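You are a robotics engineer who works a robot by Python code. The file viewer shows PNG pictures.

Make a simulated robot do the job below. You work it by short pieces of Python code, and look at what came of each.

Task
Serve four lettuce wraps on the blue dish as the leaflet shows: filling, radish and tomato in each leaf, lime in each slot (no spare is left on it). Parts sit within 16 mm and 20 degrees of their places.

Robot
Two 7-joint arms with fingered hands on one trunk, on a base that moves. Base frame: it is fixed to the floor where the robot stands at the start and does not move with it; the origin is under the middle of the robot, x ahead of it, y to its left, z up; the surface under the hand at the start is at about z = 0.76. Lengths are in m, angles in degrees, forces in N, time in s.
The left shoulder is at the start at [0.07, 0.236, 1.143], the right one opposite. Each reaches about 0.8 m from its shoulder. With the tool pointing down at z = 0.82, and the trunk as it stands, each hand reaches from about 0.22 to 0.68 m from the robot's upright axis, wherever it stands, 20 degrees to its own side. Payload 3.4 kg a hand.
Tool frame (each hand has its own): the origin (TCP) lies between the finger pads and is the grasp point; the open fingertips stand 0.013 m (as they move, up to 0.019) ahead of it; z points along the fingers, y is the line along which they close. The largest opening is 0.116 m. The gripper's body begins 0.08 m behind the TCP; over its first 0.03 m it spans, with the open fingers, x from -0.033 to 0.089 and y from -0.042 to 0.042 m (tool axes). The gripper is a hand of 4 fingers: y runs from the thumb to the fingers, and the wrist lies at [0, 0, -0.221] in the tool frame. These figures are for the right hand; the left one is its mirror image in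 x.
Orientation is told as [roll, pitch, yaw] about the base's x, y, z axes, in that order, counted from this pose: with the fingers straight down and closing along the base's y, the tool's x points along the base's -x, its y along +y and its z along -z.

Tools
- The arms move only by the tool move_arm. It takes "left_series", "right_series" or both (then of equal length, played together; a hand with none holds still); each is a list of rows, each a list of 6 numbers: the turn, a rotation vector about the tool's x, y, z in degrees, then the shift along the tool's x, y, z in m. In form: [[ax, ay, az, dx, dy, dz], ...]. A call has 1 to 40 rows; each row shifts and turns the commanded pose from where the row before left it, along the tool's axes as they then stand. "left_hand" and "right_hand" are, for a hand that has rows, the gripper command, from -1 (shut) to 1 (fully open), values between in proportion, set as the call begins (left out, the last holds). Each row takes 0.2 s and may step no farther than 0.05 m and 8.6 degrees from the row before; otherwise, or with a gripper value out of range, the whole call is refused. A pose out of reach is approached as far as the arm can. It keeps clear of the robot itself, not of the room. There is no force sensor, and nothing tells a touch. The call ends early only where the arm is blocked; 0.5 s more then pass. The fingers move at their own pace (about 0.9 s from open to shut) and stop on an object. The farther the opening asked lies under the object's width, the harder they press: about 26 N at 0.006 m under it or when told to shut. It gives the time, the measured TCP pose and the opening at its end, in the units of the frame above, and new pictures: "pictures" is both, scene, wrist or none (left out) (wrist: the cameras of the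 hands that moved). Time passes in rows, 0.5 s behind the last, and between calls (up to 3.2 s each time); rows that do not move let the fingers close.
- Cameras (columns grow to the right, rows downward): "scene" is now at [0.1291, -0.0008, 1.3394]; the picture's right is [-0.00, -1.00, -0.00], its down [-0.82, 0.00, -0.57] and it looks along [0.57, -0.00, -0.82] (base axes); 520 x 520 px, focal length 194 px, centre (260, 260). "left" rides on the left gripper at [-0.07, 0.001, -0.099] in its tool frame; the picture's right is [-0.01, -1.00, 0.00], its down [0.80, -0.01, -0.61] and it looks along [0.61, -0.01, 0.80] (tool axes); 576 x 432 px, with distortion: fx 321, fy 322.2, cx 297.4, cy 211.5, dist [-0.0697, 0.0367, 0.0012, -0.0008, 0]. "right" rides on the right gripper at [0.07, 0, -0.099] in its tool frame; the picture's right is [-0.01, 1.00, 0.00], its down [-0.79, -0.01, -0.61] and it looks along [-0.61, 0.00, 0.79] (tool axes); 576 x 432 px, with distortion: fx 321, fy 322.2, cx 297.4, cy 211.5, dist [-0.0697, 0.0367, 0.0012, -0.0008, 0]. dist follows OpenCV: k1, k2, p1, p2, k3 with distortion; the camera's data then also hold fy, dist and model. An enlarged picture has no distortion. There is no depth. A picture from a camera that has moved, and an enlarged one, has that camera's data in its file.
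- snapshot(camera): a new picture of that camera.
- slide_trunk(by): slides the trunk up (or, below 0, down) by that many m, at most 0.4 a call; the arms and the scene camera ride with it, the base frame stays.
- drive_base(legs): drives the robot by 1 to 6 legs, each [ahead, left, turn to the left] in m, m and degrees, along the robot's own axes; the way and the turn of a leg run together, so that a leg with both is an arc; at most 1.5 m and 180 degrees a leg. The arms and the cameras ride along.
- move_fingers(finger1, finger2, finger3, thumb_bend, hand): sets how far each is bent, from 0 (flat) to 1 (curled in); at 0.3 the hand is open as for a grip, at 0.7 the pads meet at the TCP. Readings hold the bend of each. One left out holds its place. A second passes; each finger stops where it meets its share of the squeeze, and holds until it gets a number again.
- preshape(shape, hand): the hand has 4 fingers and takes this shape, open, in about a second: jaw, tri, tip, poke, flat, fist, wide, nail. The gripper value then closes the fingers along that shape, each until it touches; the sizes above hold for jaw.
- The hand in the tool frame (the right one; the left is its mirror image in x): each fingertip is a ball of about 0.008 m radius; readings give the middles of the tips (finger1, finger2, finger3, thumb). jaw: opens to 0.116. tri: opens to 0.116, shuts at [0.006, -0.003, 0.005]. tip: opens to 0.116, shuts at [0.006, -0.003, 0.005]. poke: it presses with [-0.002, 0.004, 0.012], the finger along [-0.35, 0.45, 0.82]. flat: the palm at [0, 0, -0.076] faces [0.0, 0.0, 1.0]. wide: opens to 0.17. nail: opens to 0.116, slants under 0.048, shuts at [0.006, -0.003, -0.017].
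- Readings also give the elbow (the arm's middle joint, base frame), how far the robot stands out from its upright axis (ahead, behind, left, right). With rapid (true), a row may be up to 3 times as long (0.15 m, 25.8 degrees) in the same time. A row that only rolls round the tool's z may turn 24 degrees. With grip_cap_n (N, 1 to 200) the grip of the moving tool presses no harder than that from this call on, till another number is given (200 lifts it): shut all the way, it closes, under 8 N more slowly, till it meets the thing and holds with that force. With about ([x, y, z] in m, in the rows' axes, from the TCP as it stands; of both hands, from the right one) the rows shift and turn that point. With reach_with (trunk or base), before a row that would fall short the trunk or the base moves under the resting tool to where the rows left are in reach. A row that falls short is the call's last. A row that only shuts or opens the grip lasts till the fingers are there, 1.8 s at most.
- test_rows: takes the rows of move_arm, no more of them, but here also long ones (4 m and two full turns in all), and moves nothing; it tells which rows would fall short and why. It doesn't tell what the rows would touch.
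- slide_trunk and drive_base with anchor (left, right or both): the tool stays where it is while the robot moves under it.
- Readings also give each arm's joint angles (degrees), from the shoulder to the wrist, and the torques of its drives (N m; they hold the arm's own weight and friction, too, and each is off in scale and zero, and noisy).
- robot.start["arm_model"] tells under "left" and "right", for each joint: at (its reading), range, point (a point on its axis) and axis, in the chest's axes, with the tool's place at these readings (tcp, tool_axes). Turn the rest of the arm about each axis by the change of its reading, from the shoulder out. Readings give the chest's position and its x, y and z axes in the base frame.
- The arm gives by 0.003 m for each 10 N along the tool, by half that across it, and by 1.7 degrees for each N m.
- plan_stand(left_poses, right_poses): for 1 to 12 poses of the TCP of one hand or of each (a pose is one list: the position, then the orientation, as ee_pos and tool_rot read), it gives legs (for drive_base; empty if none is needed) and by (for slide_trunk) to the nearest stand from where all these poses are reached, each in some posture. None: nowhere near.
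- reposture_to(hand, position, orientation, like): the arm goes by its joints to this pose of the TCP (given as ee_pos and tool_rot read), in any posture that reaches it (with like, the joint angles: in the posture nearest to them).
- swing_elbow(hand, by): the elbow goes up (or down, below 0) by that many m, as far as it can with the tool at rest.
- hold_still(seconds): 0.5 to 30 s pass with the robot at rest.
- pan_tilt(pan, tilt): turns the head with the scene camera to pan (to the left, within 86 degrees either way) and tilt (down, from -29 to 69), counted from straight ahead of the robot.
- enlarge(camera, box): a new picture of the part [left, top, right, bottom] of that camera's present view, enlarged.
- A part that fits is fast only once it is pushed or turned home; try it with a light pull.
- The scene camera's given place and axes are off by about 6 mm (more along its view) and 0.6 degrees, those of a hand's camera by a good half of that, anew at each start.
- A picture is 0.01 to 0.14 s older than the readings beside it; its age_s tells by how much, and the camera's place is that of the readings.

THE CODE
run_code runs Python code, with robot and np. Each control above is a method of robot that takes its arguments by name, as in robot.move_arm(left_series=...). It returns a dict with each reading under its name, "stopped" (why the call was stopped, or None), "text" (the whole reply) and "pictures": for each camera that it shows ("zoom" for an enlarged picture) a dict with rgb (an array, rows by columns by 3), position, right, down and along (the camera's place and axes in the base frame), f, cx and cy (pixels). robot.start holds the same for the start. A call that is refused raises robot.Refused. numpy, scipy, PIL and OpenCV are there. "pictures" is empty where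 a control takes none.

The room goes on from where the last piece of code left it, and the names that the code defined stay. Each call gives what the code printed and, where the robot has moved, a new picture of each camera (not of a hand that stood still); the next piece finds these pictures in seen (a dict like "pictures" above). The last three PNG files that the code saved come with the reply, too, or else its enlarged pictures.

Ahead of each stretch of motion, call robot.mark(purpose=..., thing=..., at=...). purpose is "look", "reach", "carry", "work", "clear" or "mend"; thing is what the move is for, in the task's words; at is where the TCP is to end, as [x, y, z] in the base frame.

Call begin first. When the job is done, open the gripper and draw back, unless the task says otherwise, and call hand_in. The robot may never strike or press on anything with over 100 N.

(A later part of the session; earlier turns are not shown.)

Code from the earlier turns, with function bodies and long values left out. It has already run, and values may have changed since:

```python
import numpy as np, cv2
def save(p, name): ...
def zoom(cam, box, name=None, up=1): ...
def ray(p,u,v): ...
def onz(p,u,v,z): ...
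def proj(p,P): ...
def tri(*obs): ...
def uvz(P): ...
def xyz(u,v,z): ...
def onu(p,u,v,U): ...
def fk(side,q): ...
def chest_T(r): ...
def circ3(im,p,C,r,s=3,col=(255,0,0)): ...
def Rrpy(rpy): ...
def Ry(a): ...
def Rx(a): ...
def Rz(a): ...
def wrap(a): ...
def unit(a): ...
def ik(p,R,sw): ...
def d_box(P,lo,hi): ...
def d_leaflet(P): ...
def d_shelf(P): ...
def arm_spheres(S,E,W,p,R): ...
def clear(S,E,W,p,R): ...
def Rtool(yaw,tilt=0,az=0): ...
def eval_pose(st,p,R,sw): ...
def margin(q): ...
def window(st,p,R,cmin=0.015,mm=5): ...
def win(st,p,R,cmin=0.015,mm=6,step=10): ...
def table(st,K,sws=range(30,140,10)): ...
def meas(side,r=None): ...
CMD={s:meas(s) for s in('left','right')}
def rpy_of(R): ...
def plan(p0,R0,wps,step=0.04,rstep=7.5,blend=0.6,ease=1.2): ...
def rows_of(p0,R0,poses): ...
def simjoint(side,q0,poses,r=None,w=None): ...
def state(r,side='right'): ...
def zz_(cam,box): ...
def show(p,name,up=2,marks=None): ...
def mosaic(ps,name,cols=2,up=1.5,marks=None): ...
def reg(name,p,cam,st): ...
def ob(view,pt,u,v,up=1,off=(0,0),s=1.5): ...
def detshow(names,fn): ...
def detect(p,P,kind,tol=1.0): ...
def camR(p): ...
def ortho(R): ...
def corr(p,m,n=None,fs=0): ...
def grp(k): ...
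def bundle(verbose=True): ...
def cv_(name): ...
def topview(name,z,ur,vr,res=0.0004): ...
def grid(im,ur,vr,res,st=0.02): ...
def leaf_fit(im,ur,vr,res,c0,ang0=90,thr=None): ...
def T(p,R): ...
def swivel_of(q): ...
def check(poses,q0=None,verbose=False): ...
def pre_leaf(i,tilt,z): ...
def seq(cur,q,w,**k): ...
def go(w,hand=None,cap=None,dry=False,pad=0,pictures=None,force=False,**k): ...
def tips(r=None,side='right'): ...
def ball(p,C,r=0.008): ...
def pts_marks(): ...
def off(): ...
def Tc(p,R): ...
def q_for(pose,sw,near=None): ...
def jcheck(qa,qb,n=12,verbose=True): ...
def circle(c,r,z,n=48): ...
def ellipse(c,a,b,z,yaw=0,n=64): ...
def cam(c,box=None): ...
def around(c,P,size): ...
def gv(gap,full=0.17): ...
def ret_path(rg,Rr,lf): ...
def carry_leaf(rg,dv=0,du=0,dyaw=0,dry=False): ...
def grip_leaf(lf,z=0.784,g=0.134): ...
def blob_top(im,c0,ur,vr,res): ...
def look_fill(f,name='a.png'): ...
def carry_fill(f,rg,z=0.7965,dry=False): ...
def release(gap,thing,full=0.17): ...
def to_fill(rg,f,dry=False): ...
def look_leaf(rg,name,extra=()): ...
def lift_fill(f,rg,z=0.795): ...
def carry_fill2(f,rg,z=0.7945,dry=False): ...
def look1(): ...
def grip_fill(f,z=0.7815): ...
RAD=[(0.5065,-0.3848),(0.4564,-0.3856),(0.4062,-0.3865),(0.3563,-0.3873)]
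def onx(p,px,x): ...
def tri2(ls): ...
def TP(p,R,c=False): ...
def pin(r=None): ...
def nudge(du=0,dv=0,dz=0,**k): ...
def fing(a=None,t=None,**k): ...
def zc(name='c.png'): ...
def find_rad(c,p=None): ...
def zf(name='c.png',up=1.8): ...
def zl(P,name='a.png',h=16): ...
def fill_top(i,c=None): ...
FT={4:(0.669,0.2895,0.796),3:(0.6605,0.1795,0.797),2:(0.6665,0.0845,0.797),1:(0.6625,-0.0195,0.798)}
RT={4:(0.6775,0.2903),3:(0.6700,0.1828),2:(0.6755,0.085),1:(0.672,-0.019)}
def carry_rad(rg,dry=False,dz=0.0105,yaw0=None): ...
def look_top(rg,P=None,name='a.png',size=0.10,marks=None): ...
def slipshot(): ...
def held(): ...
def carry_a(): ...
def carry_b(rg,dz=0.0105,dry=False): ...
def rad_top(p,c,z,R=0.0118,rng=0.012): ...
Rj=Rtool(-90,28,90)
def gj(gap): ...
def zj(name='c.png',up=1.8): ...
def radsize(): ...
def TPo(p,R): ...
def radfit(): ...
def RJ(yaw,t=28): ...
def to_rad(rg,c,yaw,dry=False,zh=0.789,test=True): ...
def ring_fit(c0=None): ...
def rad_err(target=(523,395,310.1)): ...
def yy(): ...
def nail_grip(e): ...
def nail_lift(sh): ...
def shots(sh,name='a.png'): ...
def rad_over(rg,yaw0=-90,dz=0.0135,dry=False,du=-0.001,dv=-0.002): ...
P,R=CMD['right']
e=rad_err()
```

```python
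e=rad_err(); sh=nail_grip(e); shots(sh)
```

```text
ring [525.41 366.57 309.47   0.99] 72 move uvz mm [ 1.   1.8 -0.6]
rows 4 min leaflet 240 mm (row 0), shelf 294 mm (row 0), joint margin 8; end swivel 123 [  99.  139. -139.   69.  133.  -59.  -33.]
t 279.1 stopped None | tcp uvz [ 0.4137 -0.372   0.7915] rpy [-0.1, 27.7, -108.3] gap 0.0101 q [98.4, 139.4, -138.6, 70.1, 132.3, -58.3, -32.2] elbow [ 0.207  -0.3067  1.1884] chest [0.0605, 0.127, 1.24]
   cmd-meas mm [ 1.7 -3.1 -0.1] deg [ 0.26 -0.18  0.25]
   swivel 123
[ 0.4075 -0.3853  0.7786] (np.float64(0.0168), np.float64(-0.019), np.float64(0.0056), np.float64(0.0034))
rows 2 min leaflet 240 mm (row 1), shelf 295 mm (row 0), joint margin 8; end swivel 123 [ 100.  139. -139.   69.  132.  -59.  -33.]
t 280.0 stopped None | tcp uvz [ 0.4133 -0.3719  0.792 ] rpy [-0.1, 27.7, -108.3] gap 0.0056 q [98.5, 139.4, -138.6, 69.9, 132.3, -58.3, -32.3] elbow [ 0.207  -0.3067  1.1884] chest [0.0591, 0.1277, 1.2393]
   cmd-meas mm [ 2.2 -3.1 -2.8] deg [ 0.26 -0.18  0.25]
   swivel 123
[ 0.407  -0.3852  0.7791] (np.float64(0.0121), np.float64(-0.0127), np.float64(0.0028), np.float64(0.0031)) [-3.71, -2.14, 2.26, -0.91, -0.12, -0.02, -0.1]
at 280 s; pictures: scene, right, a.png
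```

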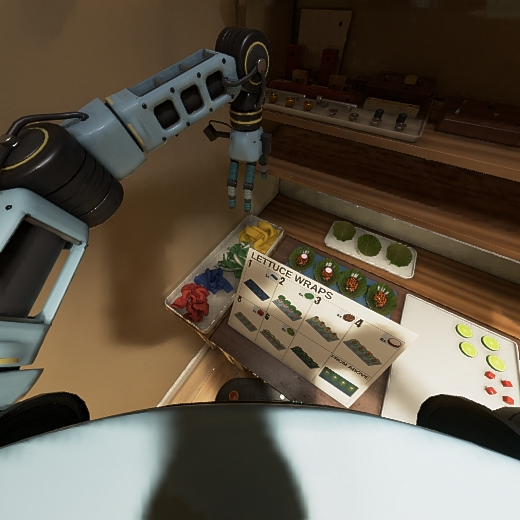

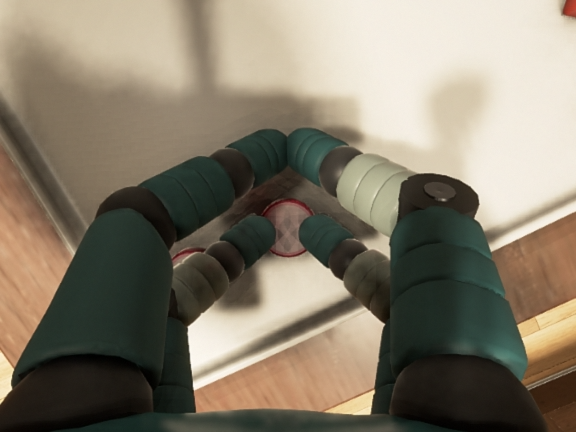

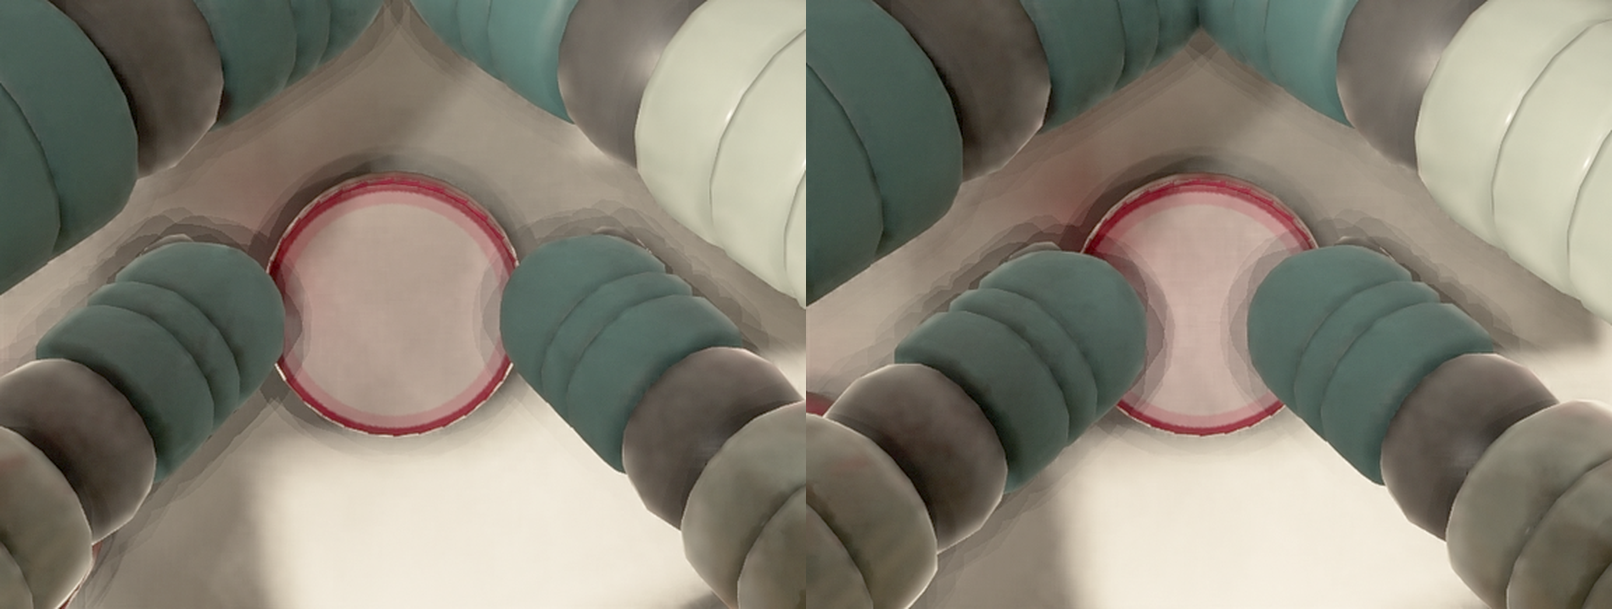

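```python
robot.mark(purpose='carry',thing='radish slice onto a filling',at=list(TP((*RT[2],FT[2][2]+0.012),Rj)[0]))
nail_lift(sh); shots(sh[1:])
```

```text
rows 3 min leaflet 240 mm (row 0), shelf 290 mm (row 2), joint margin 8; end swivel 123 [  97.  139. -137.   70.  133.  -59.  -32.]
t 281.1 stopped None | tcp uvz [ 0.412  -0.3744  0.7989] rpy [-0.1, 27.7, -108.3] gap 0.005 q [96.6, 140.0, -137.1, 71.7, 132.3, -58.5, -31.6] elbow [ 0.2016 -0.307   1.1977] chest [0.06, 0.1269, 1.2408]
   cmd-meas mm [ 3.4 -0.7  0.3] deg [ 0.26 -0.18  0.25]
   swivel 123
[ 0.4058 -0.3877  0.786 ] (np.float64(0.0109), np.float64(-0.0127), np.float64(0.0024), np.float64(0.0031))
[(124, 310, 186), (124, 310, 186), (122, 308, 186)]
at 281 s; pictures: scene, right, a.png
```

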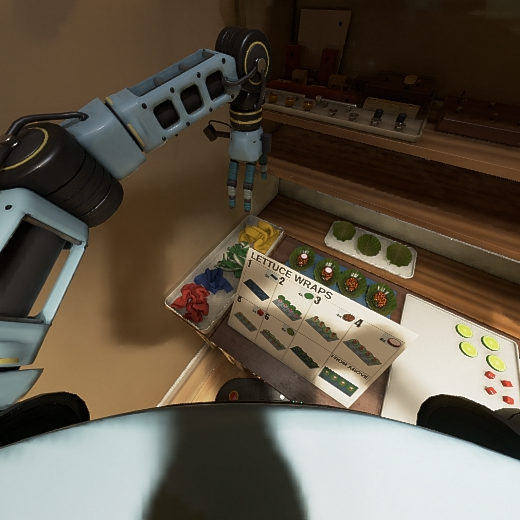

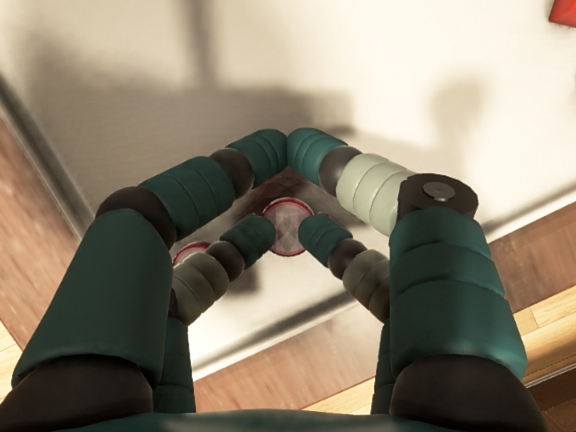

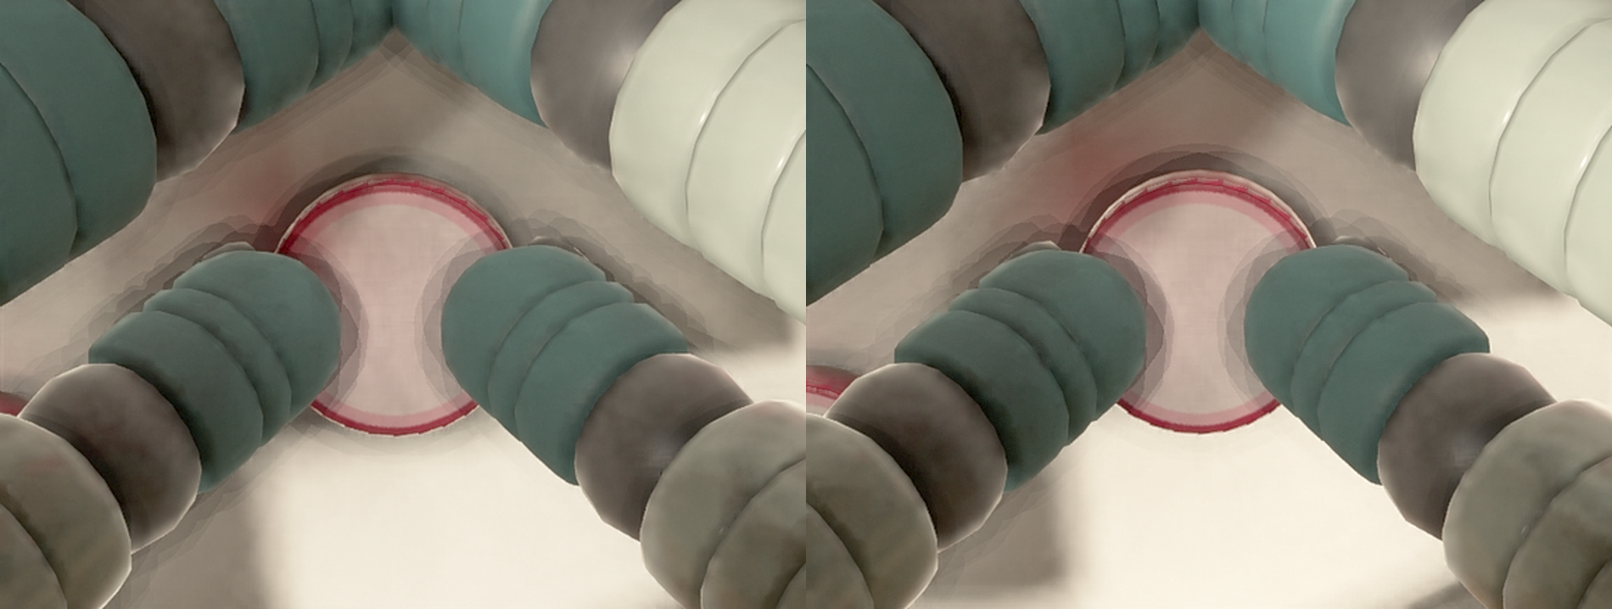

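```python
r=rad_over(2,-115,dz=0.0125,du=0,dv=-0.0015)
print(yy(), pin())
a,b=look_top(2,size=0.11); zj()
```

```text
rows 19 min leaflet 127 mm (row 13), shelf 11 mm (row 16), joint margin 6; end swivel 117 [  80.   66. -119.   82.  123.  -34.   26.]
t 285.2 stopped None | tcp uvz [0.6736 0.0988 0.824 ] rpy [-0.5, 27.9, -83.5] gap 0.005 q [80.6, 67.0, -118.2, 83.9, 121.3, -34.8, 28.1] elbow [ 0.5001 -0.1721  1.2037] chest [0.0606, 0.1289, 1.2368]
   cmd-meas mm [ 1.9 -0.7 -1.5] deg [ 0.15 -0.43  0.27]
   swivel 116
(np.float64(0.0109), np.float64(-0.0127), np.float64(0.0024), np.float64(0.0031)) [0.6734 0.0842 0.811 ]
at 285 s; pictures: scene, right, a.png, c.png
```

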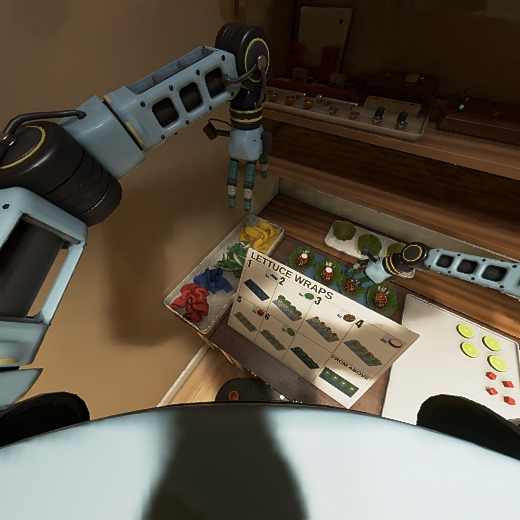

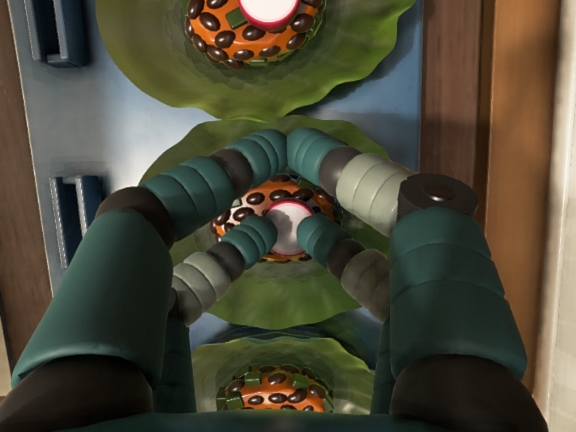

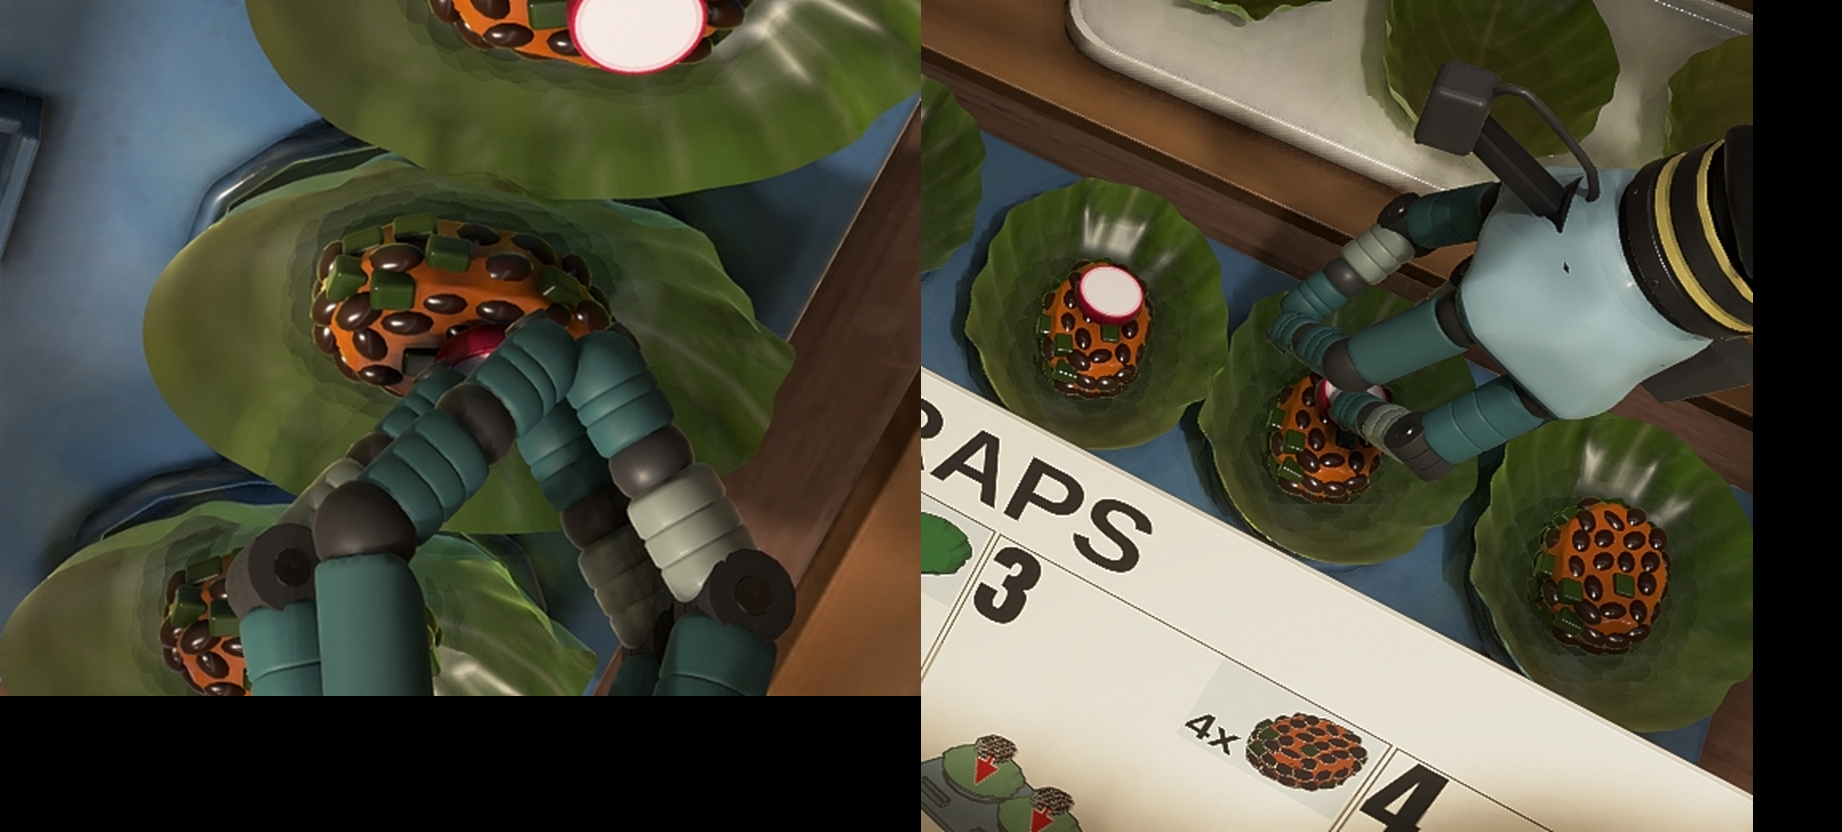

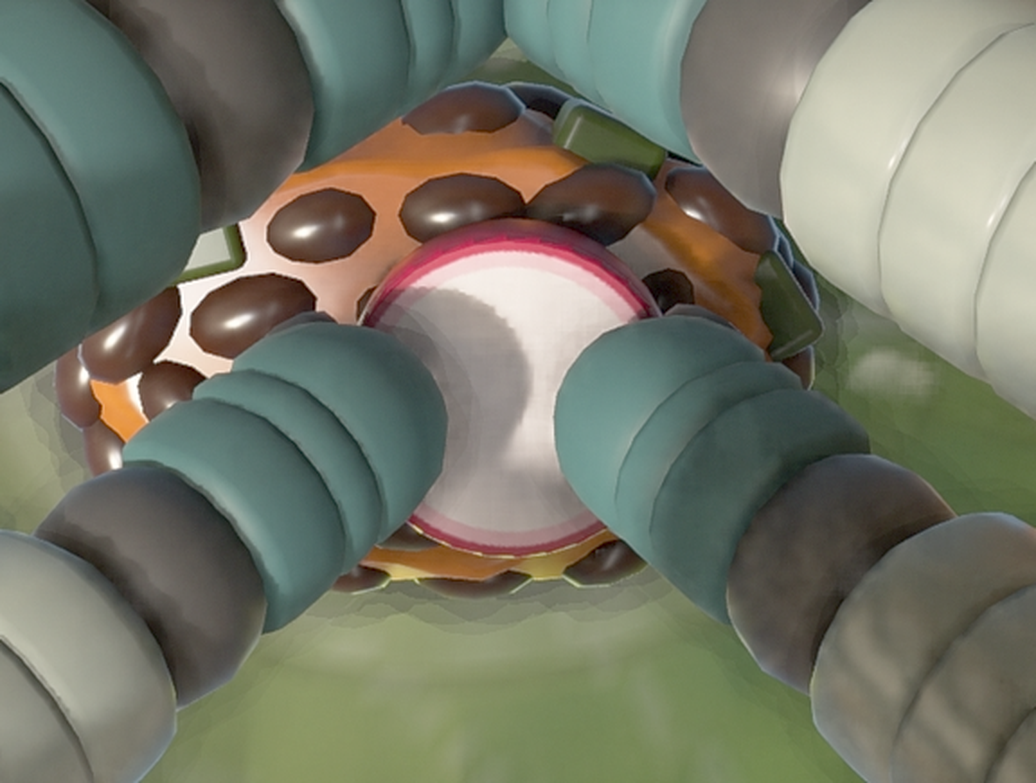

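```python
r=nudge(0.002,0.001,-0.0018); print(pin(),yy())
r=release(0.029,'radish slice',0.116); print(pin(),yy())
a,b=look_top(2,size=0.11); zj()
```

```text
rows 1 min leaflet 131 mm (row 0), shelf 16 mm (row 0), joint margin 29; end swivel 116 [  80.   66. -118.   82.  123.  -35.   26.]
t 285.8 stopped None | tcp uvz [0.677  0.1014 0.8217] rpy [-0.4, 27.9, -83.5] gap 0.0044 q [80.2, 66.4, -117.9, 83.2, 121.7, -34.8, 27.8] elbow [ 0.4988 -0.1703  1.2018] chest [0.0606, 0.129, 1.2368]
   cmd-meas mm [ 0.5 -2.2 -1. ] deg [ 0.14 -0.34  0.31]
   swivel 116
[0.6768 0.0867 0.8087] (np.float64(0.0109), np.float64(-0.0127), np.float64(0.0024), np.float64(0.0031))
rows 1 min leaflet 131 mm (row 0), shelf 16 mm (row 0), joint margin 30; end swivel 116 [  80.   66. -117.   82.  123.  -35.   26.]
t 287.1 stopped None | tcp uvz [0.677  0.1014 0.8214] rpy [-0.4, 27.9, -83.5] gap 0.029 q [80.2, 66.4, -117.9, 83.2, 121.7, -34.7, 27.7] elbow [ 0.4988 -0.1703  1.2018] chest [0.0606, 0.129, 1.2367]
   cmd-meas mm [ 0.5 -2.3 -0.7] deg [ 0.14 -0.34  0.31]
   swivel 116
[0.6769 0.0868 0.8084] (np.float64(0.0229), np.float64(-0.0224), np.float64(0.0059), np.float64(0.0055))
at 287 s; pictures: scene, right, a.png, c.png
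```

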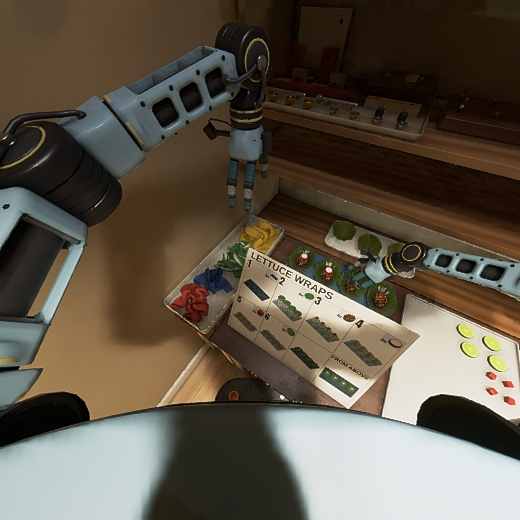

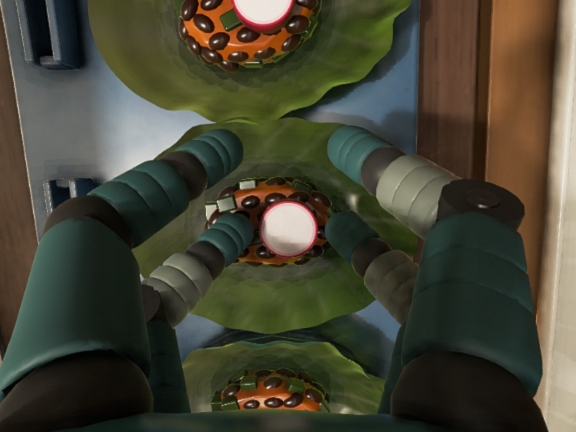

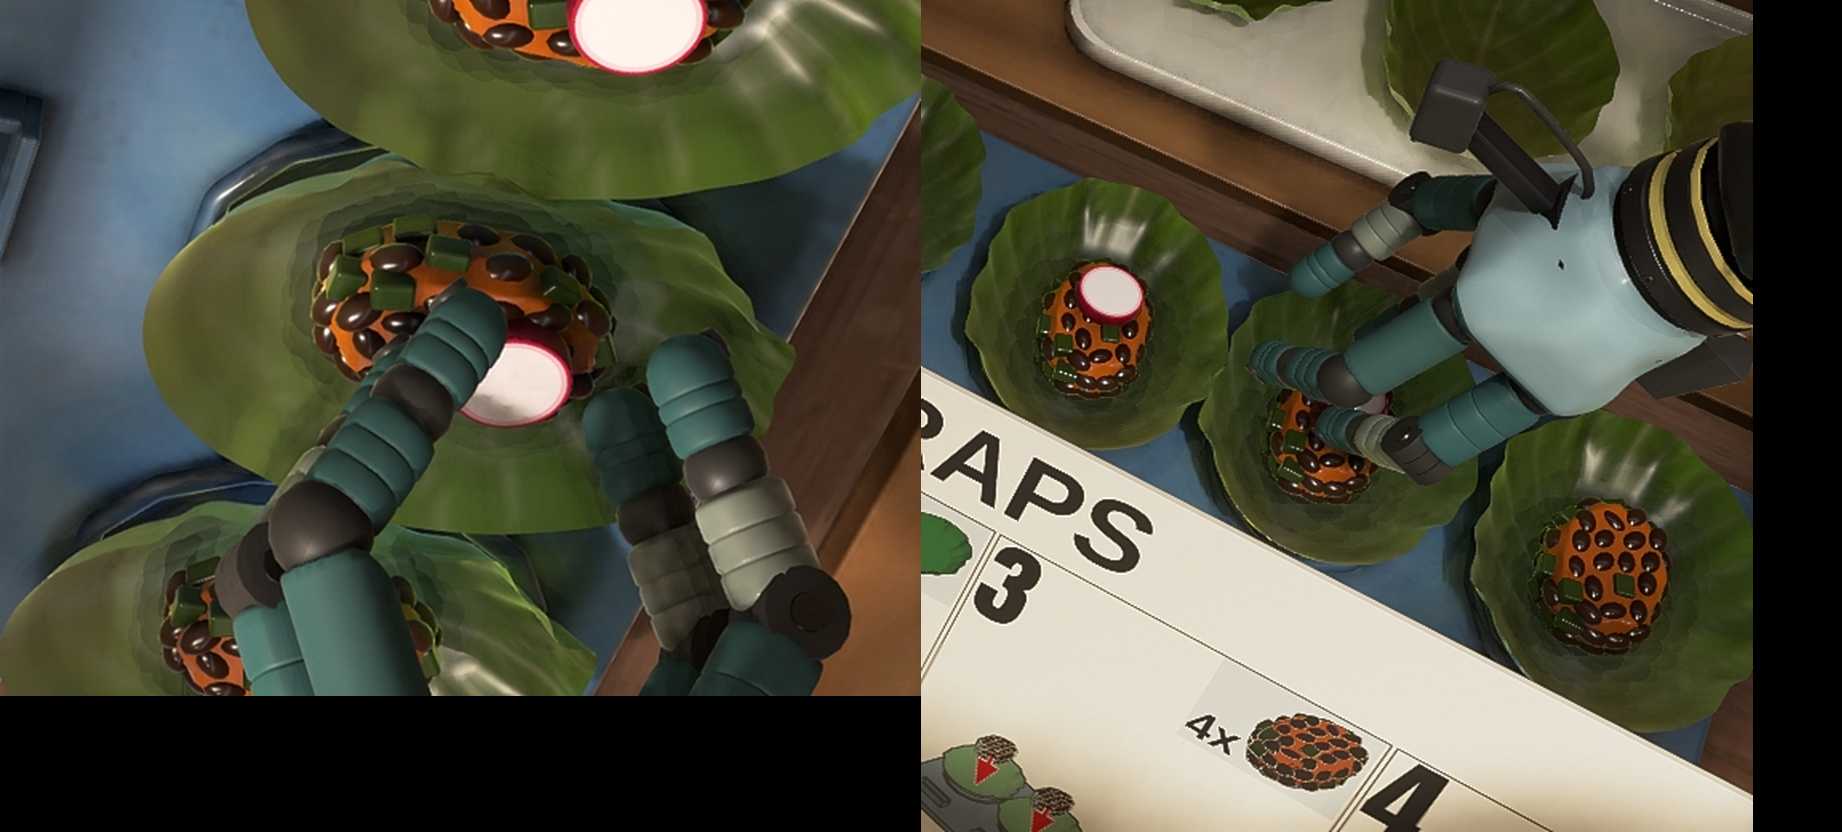

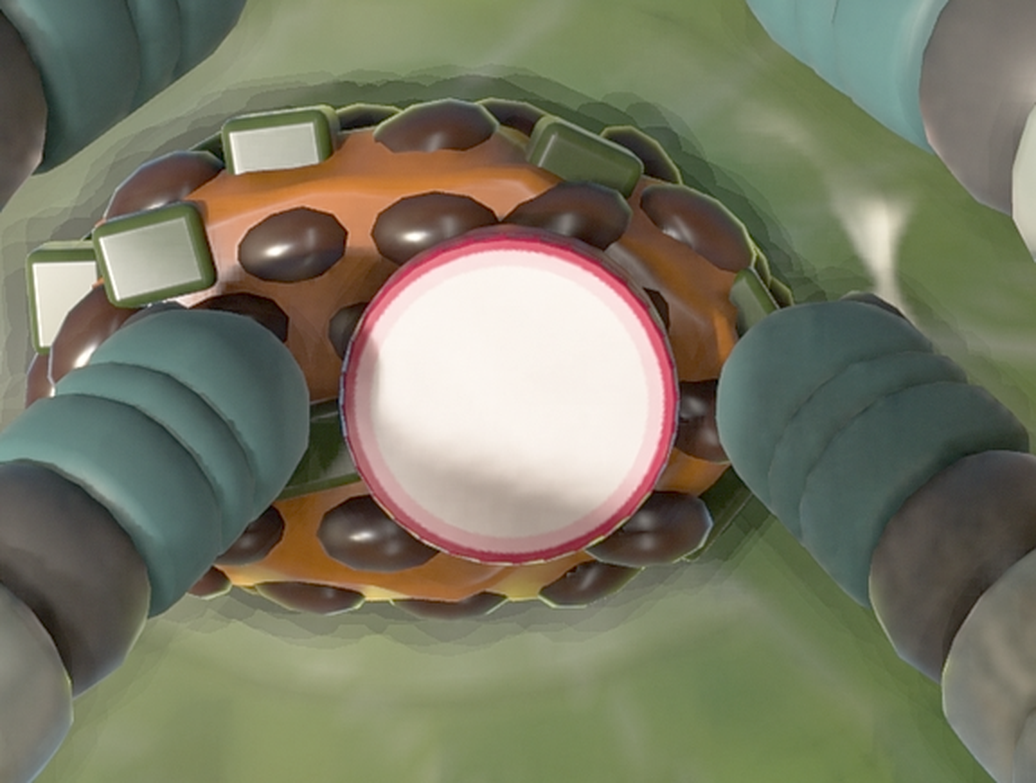

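```python
for y in (-108,-100): to_rad(2,RAD[3][:2],y,dry=True)
```

```text
rows 17 min leaflet 128 mm (row 3), shelf 13 mm (row 0), joint margin 0; end swivel 124 [  95.  145. -136.   73.  129.  -63.  -41.]
NOT MOVED: every row is in reach
rows 17 min leaflet 129 mm (row 3), shelf 13 mm (row 0), joint margin 3; end swivel 125 [  95.  142. -137.   71.  129.  -65.  -46.]
NOT MOVED: every row is in reach
at 287 s; pictures: scene
```

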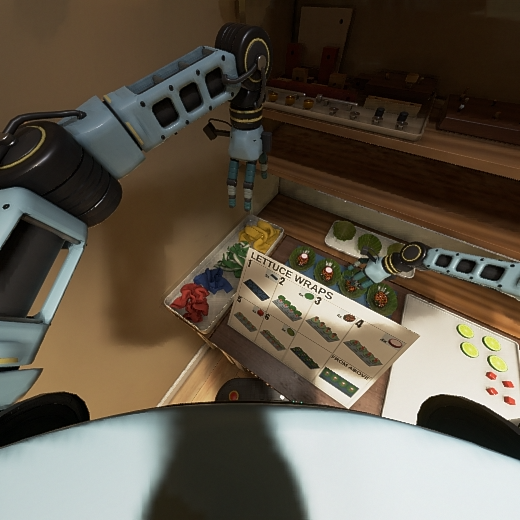

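```python
print([ (j['range']) for j in robot.start['arm_model']['right']['joints']] if 'joints' in robot.start['arm_model']['right'] else robot.start['arm_model']['right'].keys())
for y in (-85,-92,-96,-100,-104): 
    print(y,end=' '); to_rad(2,RAD[3][:2],y,test=False)
```

```text
dict_keys(['at', 'range', 'point', 'axis', 'slides', 'tcp', 'tool_axes'])
-85 rows 17 min leaflet 127 mm (row 6), shelf 13 mm (row 0), joint margin 8; end swivel 128 [  94.  138. -139.   69.  127.  -69.  -57.]
-92 rows 17 min leaflet 128 mm (row 6), shelf 13 mm (row 0), joint margin 5; end swivel 127 [  95.  140. -138.   70.  128.  -67.  -52.]
-96 rows 17 min leaflet 128 mm (row 6), shelf 13 mm (row 0), joint margin 4; end swivel 126 [  95.  141. -137.   71.  128.  -66.  -49.]
-100 rows 17 min leaflet 129 mm (row 3), shelf 13 mm (row 0), joint margin 3; end swivel 125 [  95.  142. -137.   71.  129.  -65.  -46.]
-104 rows 17 min leaflet 128 mm (row 3), shelf 13 mm (row 0), joint margin 2; end swivel 125 [  95.  144. -136.   72.  129.  -64.  -43.]
at 287 s; pictures: none, as the robot has not moved
```

```python
print(robot.start['arm_model']['right']['range'])
r=to_rad(2,np.array(RAD[3][:2])+[0.001,-0.001],-90); print(pin()); e=rad_err(); zj()
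```

```text
[[-66.0, 170.0], [-23.0, 147.0], [-147.0, 147.0], [2.0, 144.0], [-164.0, 164.0], [-115.0, 115.0], [-172.0, 172.0]]
rows 17 min leaflet 128 mm (row 6), shelf 13 mm (row 0), joint margin 6; end swivel 127 [  95.  139. -138.   69.  128.  -68.  -54.]
t 290.9 stopped None | tcp uvz [ 0.356  -0.3699  0.8014] rpy [-0.3, 28.0, -83.4] gap 0.029 q [93.6, 138.8, -139.3, 70.4, 129.1, -66.3, -53.7] elbow [ 0.2059 -0.3064  1.2051] chest [0.0592, 0.1259, 1.2407]
   cmd-meas mm [ 1.7 -3.7  0.6] deg [ 0.03 -0.26  0.26]
   swivel 129
[ 0.3558 -0.3846  0.7884]
ring [544.08 401.89 289.15   0.98] 72 move uvz mm [ 1.3 -2.7 -9.6]
at 291 s; pictures: scene, right, c.png
```

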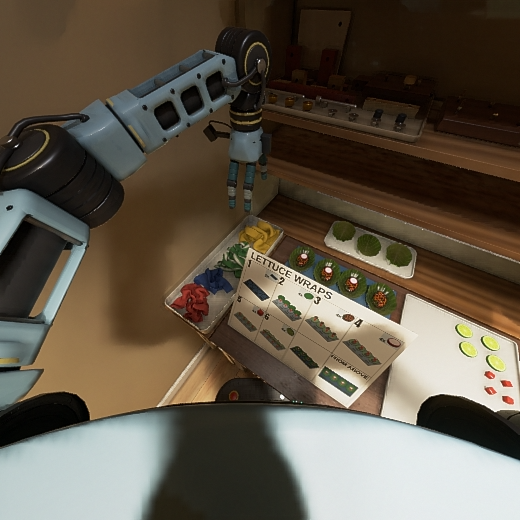

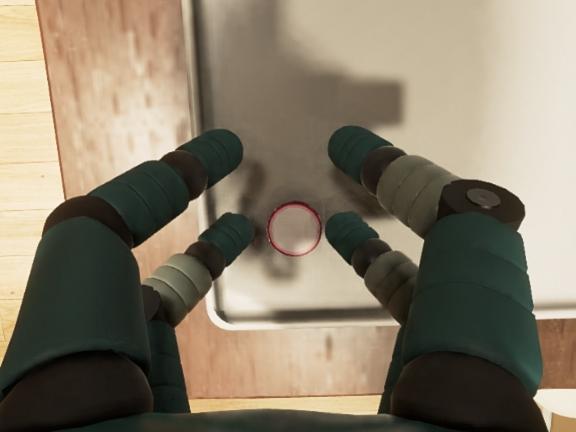

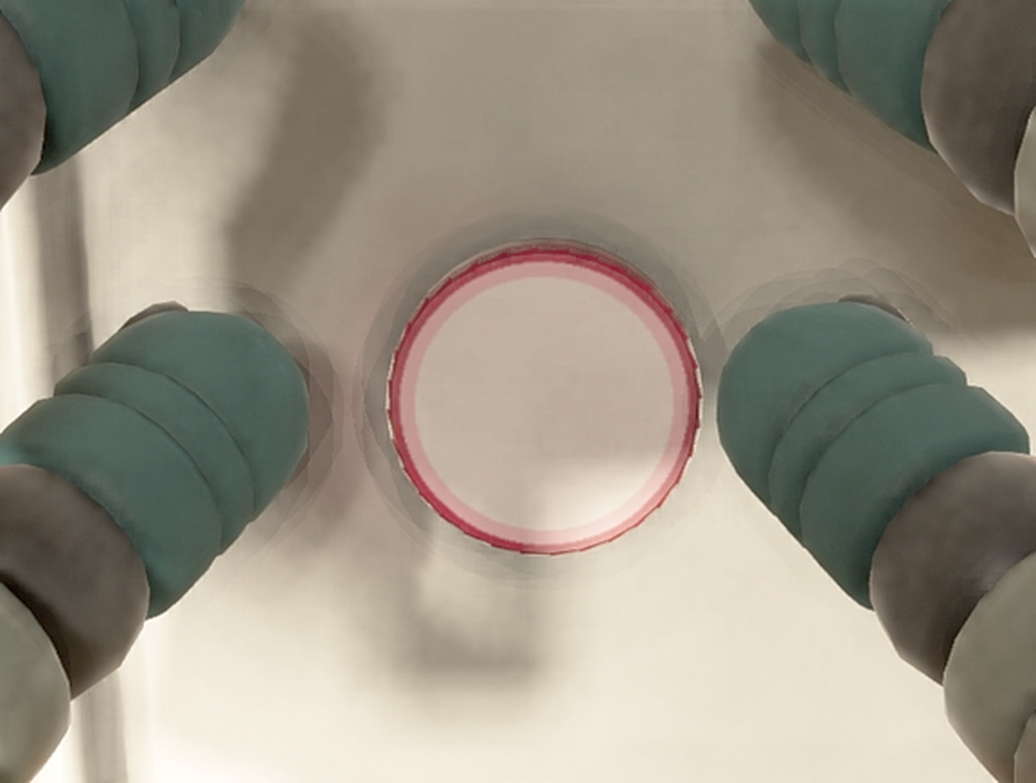

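```python
e=rad_err(); P,R=CMD['right']
r=go([(P+e+xyz(0,0.0012,0),R,0.005)],hand=gj(0.033),cap=200,ease=0.7); print(pin(),yy()); e=rad_err(); zj()
```

```text
ring [544.07 401.87 289.16   0.98] 72 move uvz mm [ 1.3 -2.6 -9.6]
rows 3 min leaflet 241 mm (row 2), shelf 309 mm (row 0), joint margin 6; end swivel 128 [  97.  137. -141.   67.  129.  -67.  -55.]
t 291.9 stopped None | tcp uvz [ 0.3574 -0.3717  0.7923] rpy [-0.4, 27.9, -83.5] gap 0.0328 q [96.0, 138.0, -141.0, 68.2, 128.8, -66.2, -54.2] elbow [ 0.2055 -0.3069  1.2004] chest [0.0593, 0.126, 1.2407]
   cmd-meas mm [ 1.7 -3.4  0.1] deg [ 0.14 -0.34  0.31]
   swivel 128
[ 0.3572 -0.3864  0.7793] (np.float64(0.0252), np.float64(-0.0245), np.float64(0.005), np.float64(0.005))
ring [516.69 411.82 307.69   0.98] 72 move uvz mm [-0.5 -1.5 -0.8]
at 292 s; pictures: scene, right, c.png
```

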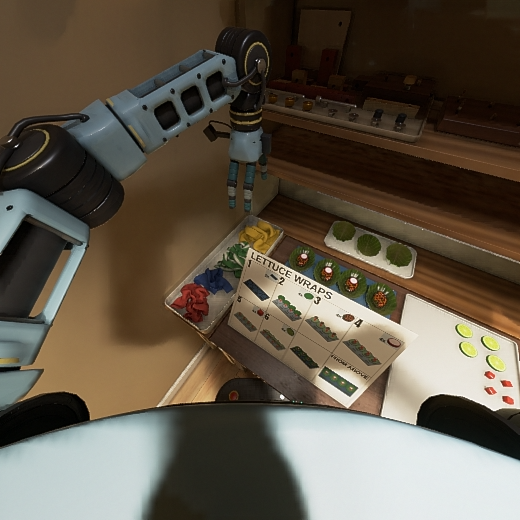

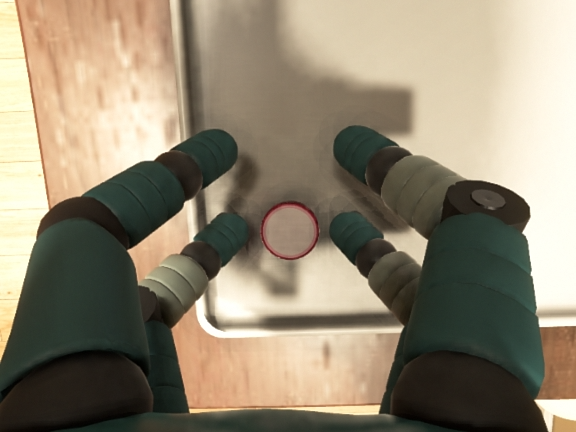

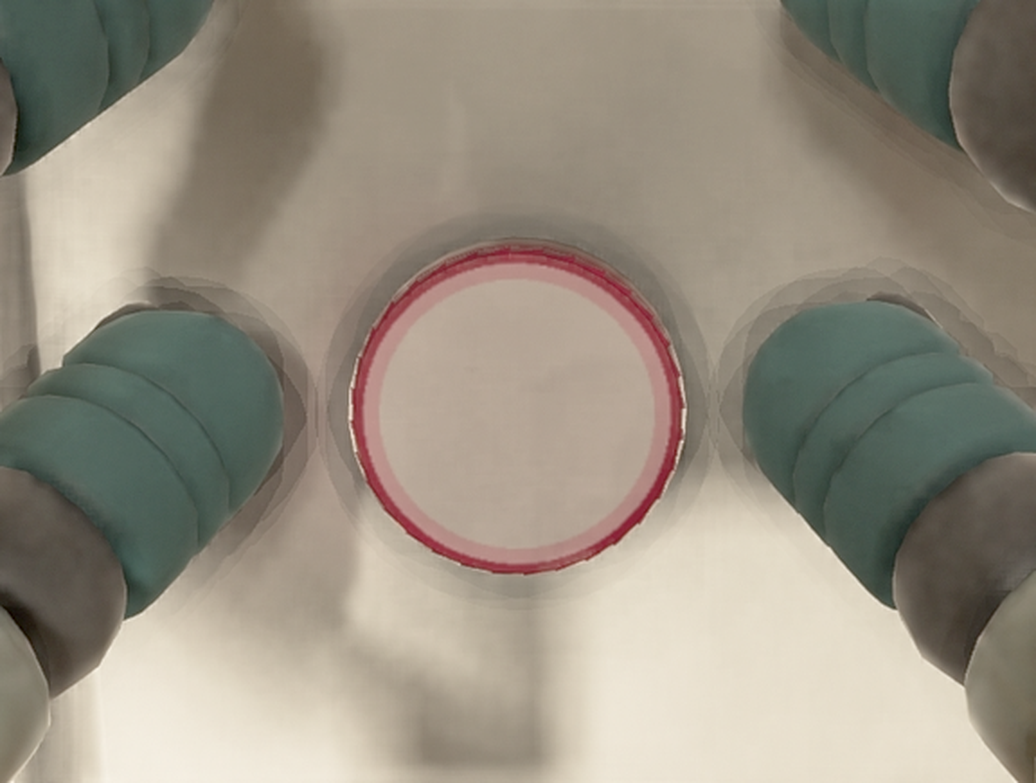

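```python
e=rad_err(); sh=nail_grip(e); shots(sh)
```

```text
ring [516.73 411.82 307.83   0.98] 72 move uvz mm [-0.5 -1.4 -0.8]
rows 4 min leaflet 241 mm (row 0), shelf 310 mm (row 1), joint margin 5; end swivel 128 [  97.  137. -142.   66.  129.  -67.  -55.]
t 293.4 stopped None | tcp uvz [ 0.3569 -0.3719  0.7922] rpy [-0.4, 27.9, -83.4] gap 0.0045 q [96.3, 137.9, -141.2, 67.8, 128.7, -66.3, -54.3] elbow [ 0.2086 -0.3087  1.1948] chest [0.0592, 0.1261, 1.2407]
   cmd-meas mm [ 1.5 -4.7 -0.6] deg [ 0.14 -0.34  0.21]
   swivel 128
[ 0.3568 -0.3865  0.7792] (np.float64(0.016), np.float64(-0.0148), np.float64(0.0041), np.float64(0.0047))
rows 2 min leaflet 241 mm (row 1), shelf 311 mm (row 0), joint margin 5; end swivel 128 [  98.  137. -142.   66.  129.  -67.  -55.]
t 294.1 stopped None | tcp uvz [ 0.3562 -0.3719  0.7932] rpy [-0.3, 27.8, -83.5] gap 0.0022 q [96.5, 137.9, -141.3, 67.4, 128.7, -66.4, -54.6] elbow [ 0.2089 -0.3067  1.1935] chest [0.0581, 0.1275, 1.2397]
   cmd-meas mm [ 2.3 -4.7 -3.8] deg [ 0.23 -0.24  0.36]
   swivel 128
[ 0.3561 -0.3865  0.7803] (np.float64(0.0137), np.float64(-0.012), np.float64(0.0046), np.float64(0.0045)) [-4.09, -1.03, 1.46, -1.43, -0.5, 0.04, -0.07]
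at 294 s; pictures: scene, right, a.png
```

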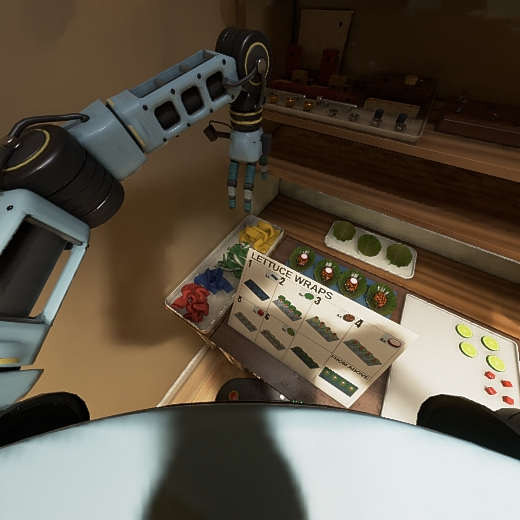

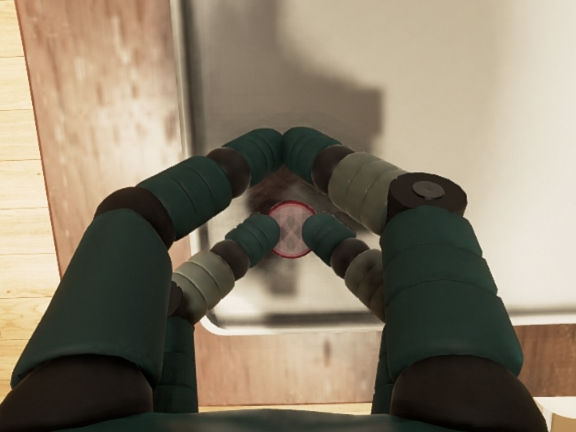

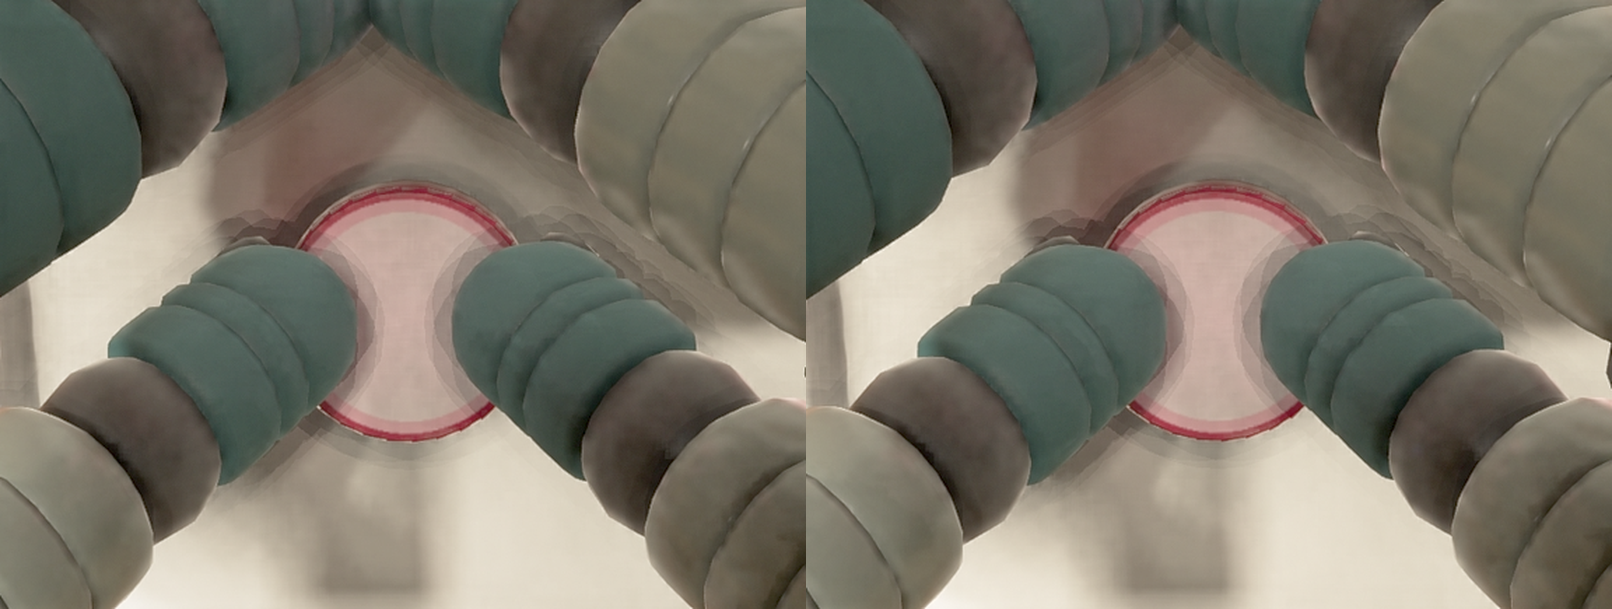

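```python
robot.mark(purpose='carry',thing='radish slice onto a filling',at=list(TP((*RT[1],FT[1][2]+0.012),Rj)[0]))
nail_lift(sh); shots(sh[1:])
```

```text
rows 3 min leaflet 241 mm (row 0), shelf 308 mm (row 2), joint margin 5; end swivel 128 [  96.  137. -140.   67.  129.  -67.  -55.]
t 295.4 stopped None | tcp uvz [ 0.3564 -0.3731  0.7987] rpy [-0.3, 28.0, -83.5] gap 0.0021 q [94.9, 138.3, -139.9, 68.8, 128.8, -66.7, -54.0] elbow [ 0.2055 -0.3081  1.2048] chest [0.0605, 0.1256, 1.2412]
   cmd-meas mm [ 2.1 -3.5  0.7] deg [ 0.03 -0.26  0.36]
   swivel 128
[ 0.3562 -0.3877  0.7857] (np.float64(0.0137), np.float64(-0.0109), np.float64(0.0046), np.float64(0.0044))
[(132, 314, 182), (131, 314, 183), (131, 314, 183)]
at 295 s; pictures: scene, right, a.png
```

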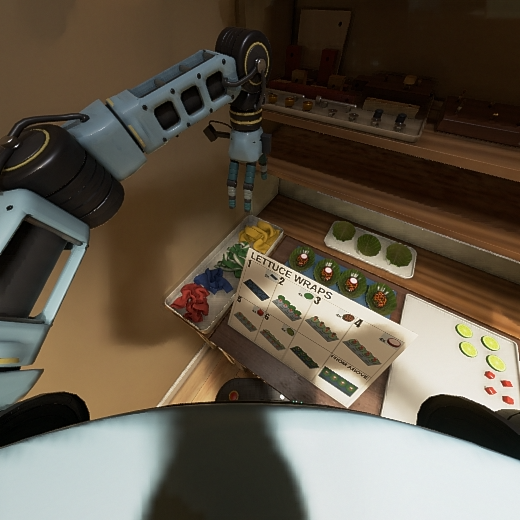

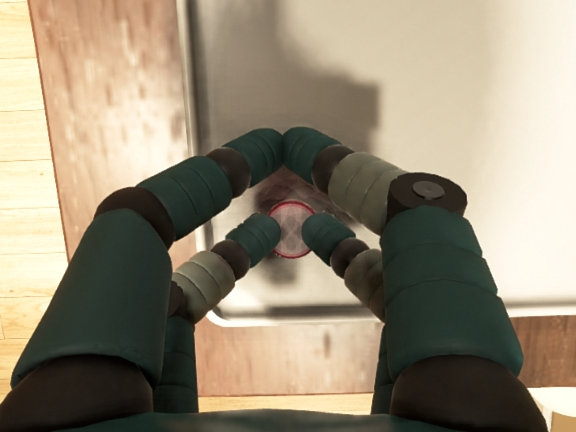

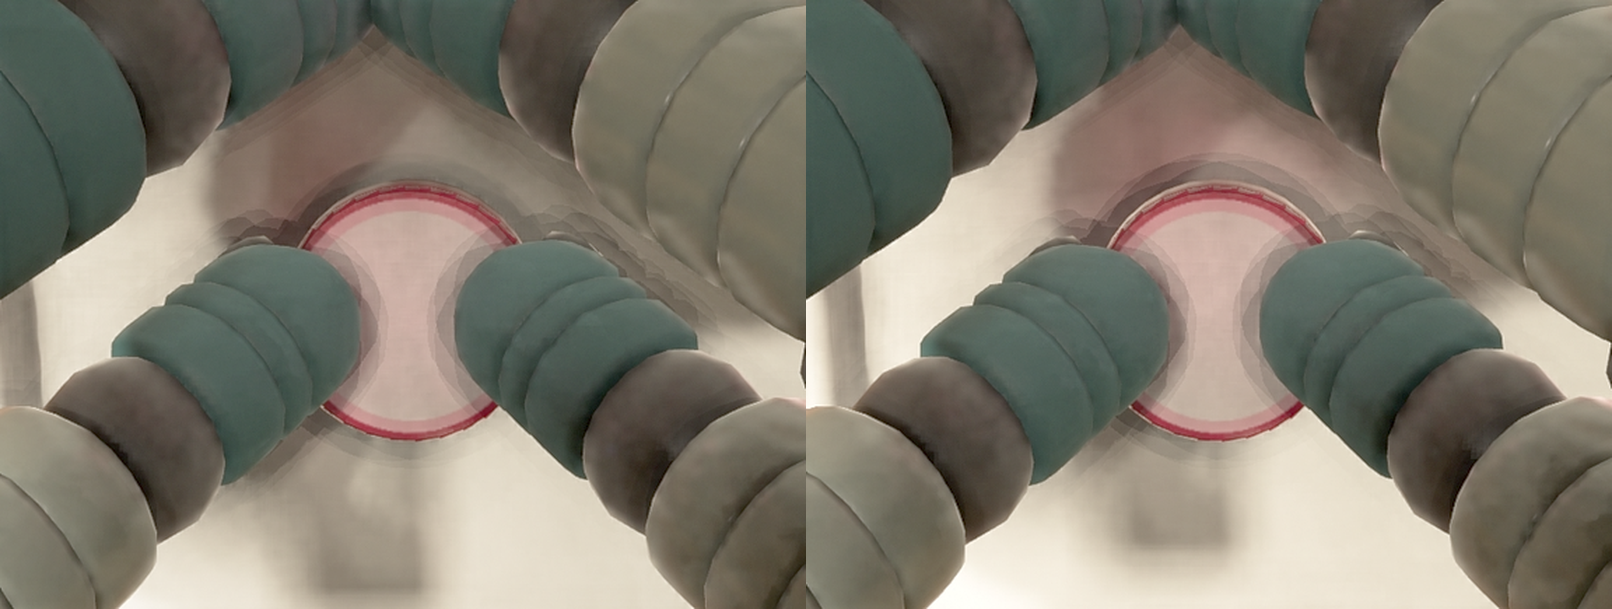

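```python
r=rad_over(1,-90,dz=0.0115,du=0.001,dv=-0.001)
print(yy(), pin())
a,b=look_top(1,size=0.11); zj()
```

```text
rows 18 min leaflet 131 mm (row 9), shelf 15 mm (row 14), joint margin 7; end swivel 121 [  82.   78. -123.   82.  133.  -38.    8.]
t 300.0 stopped None | tcp uvz [ 0.6702 -0.0031  0.8203] rpy [-0.1, 28.0, -83.3] gap 0.0004 q [78.6, 79.4, -118.8, 83.4, 130.0, -38.4, 9.5] elbow [ 0.4633 -0.2213  1.2152] chest [0.0609, 0.127, 1.24]
   cmd-meas mm [ 2.8 -2.3  2.2] deg [ 0.01 -0.09  0.25]
   swivel 120
(np.float64(0.0085), np.float64(-0.0065), np.float64(0.0036), np.float64(0.0026)) [ 0.6701 -0.0177  0.8073]
at 300 s; pictures: scene, right, a.png, c.png
```

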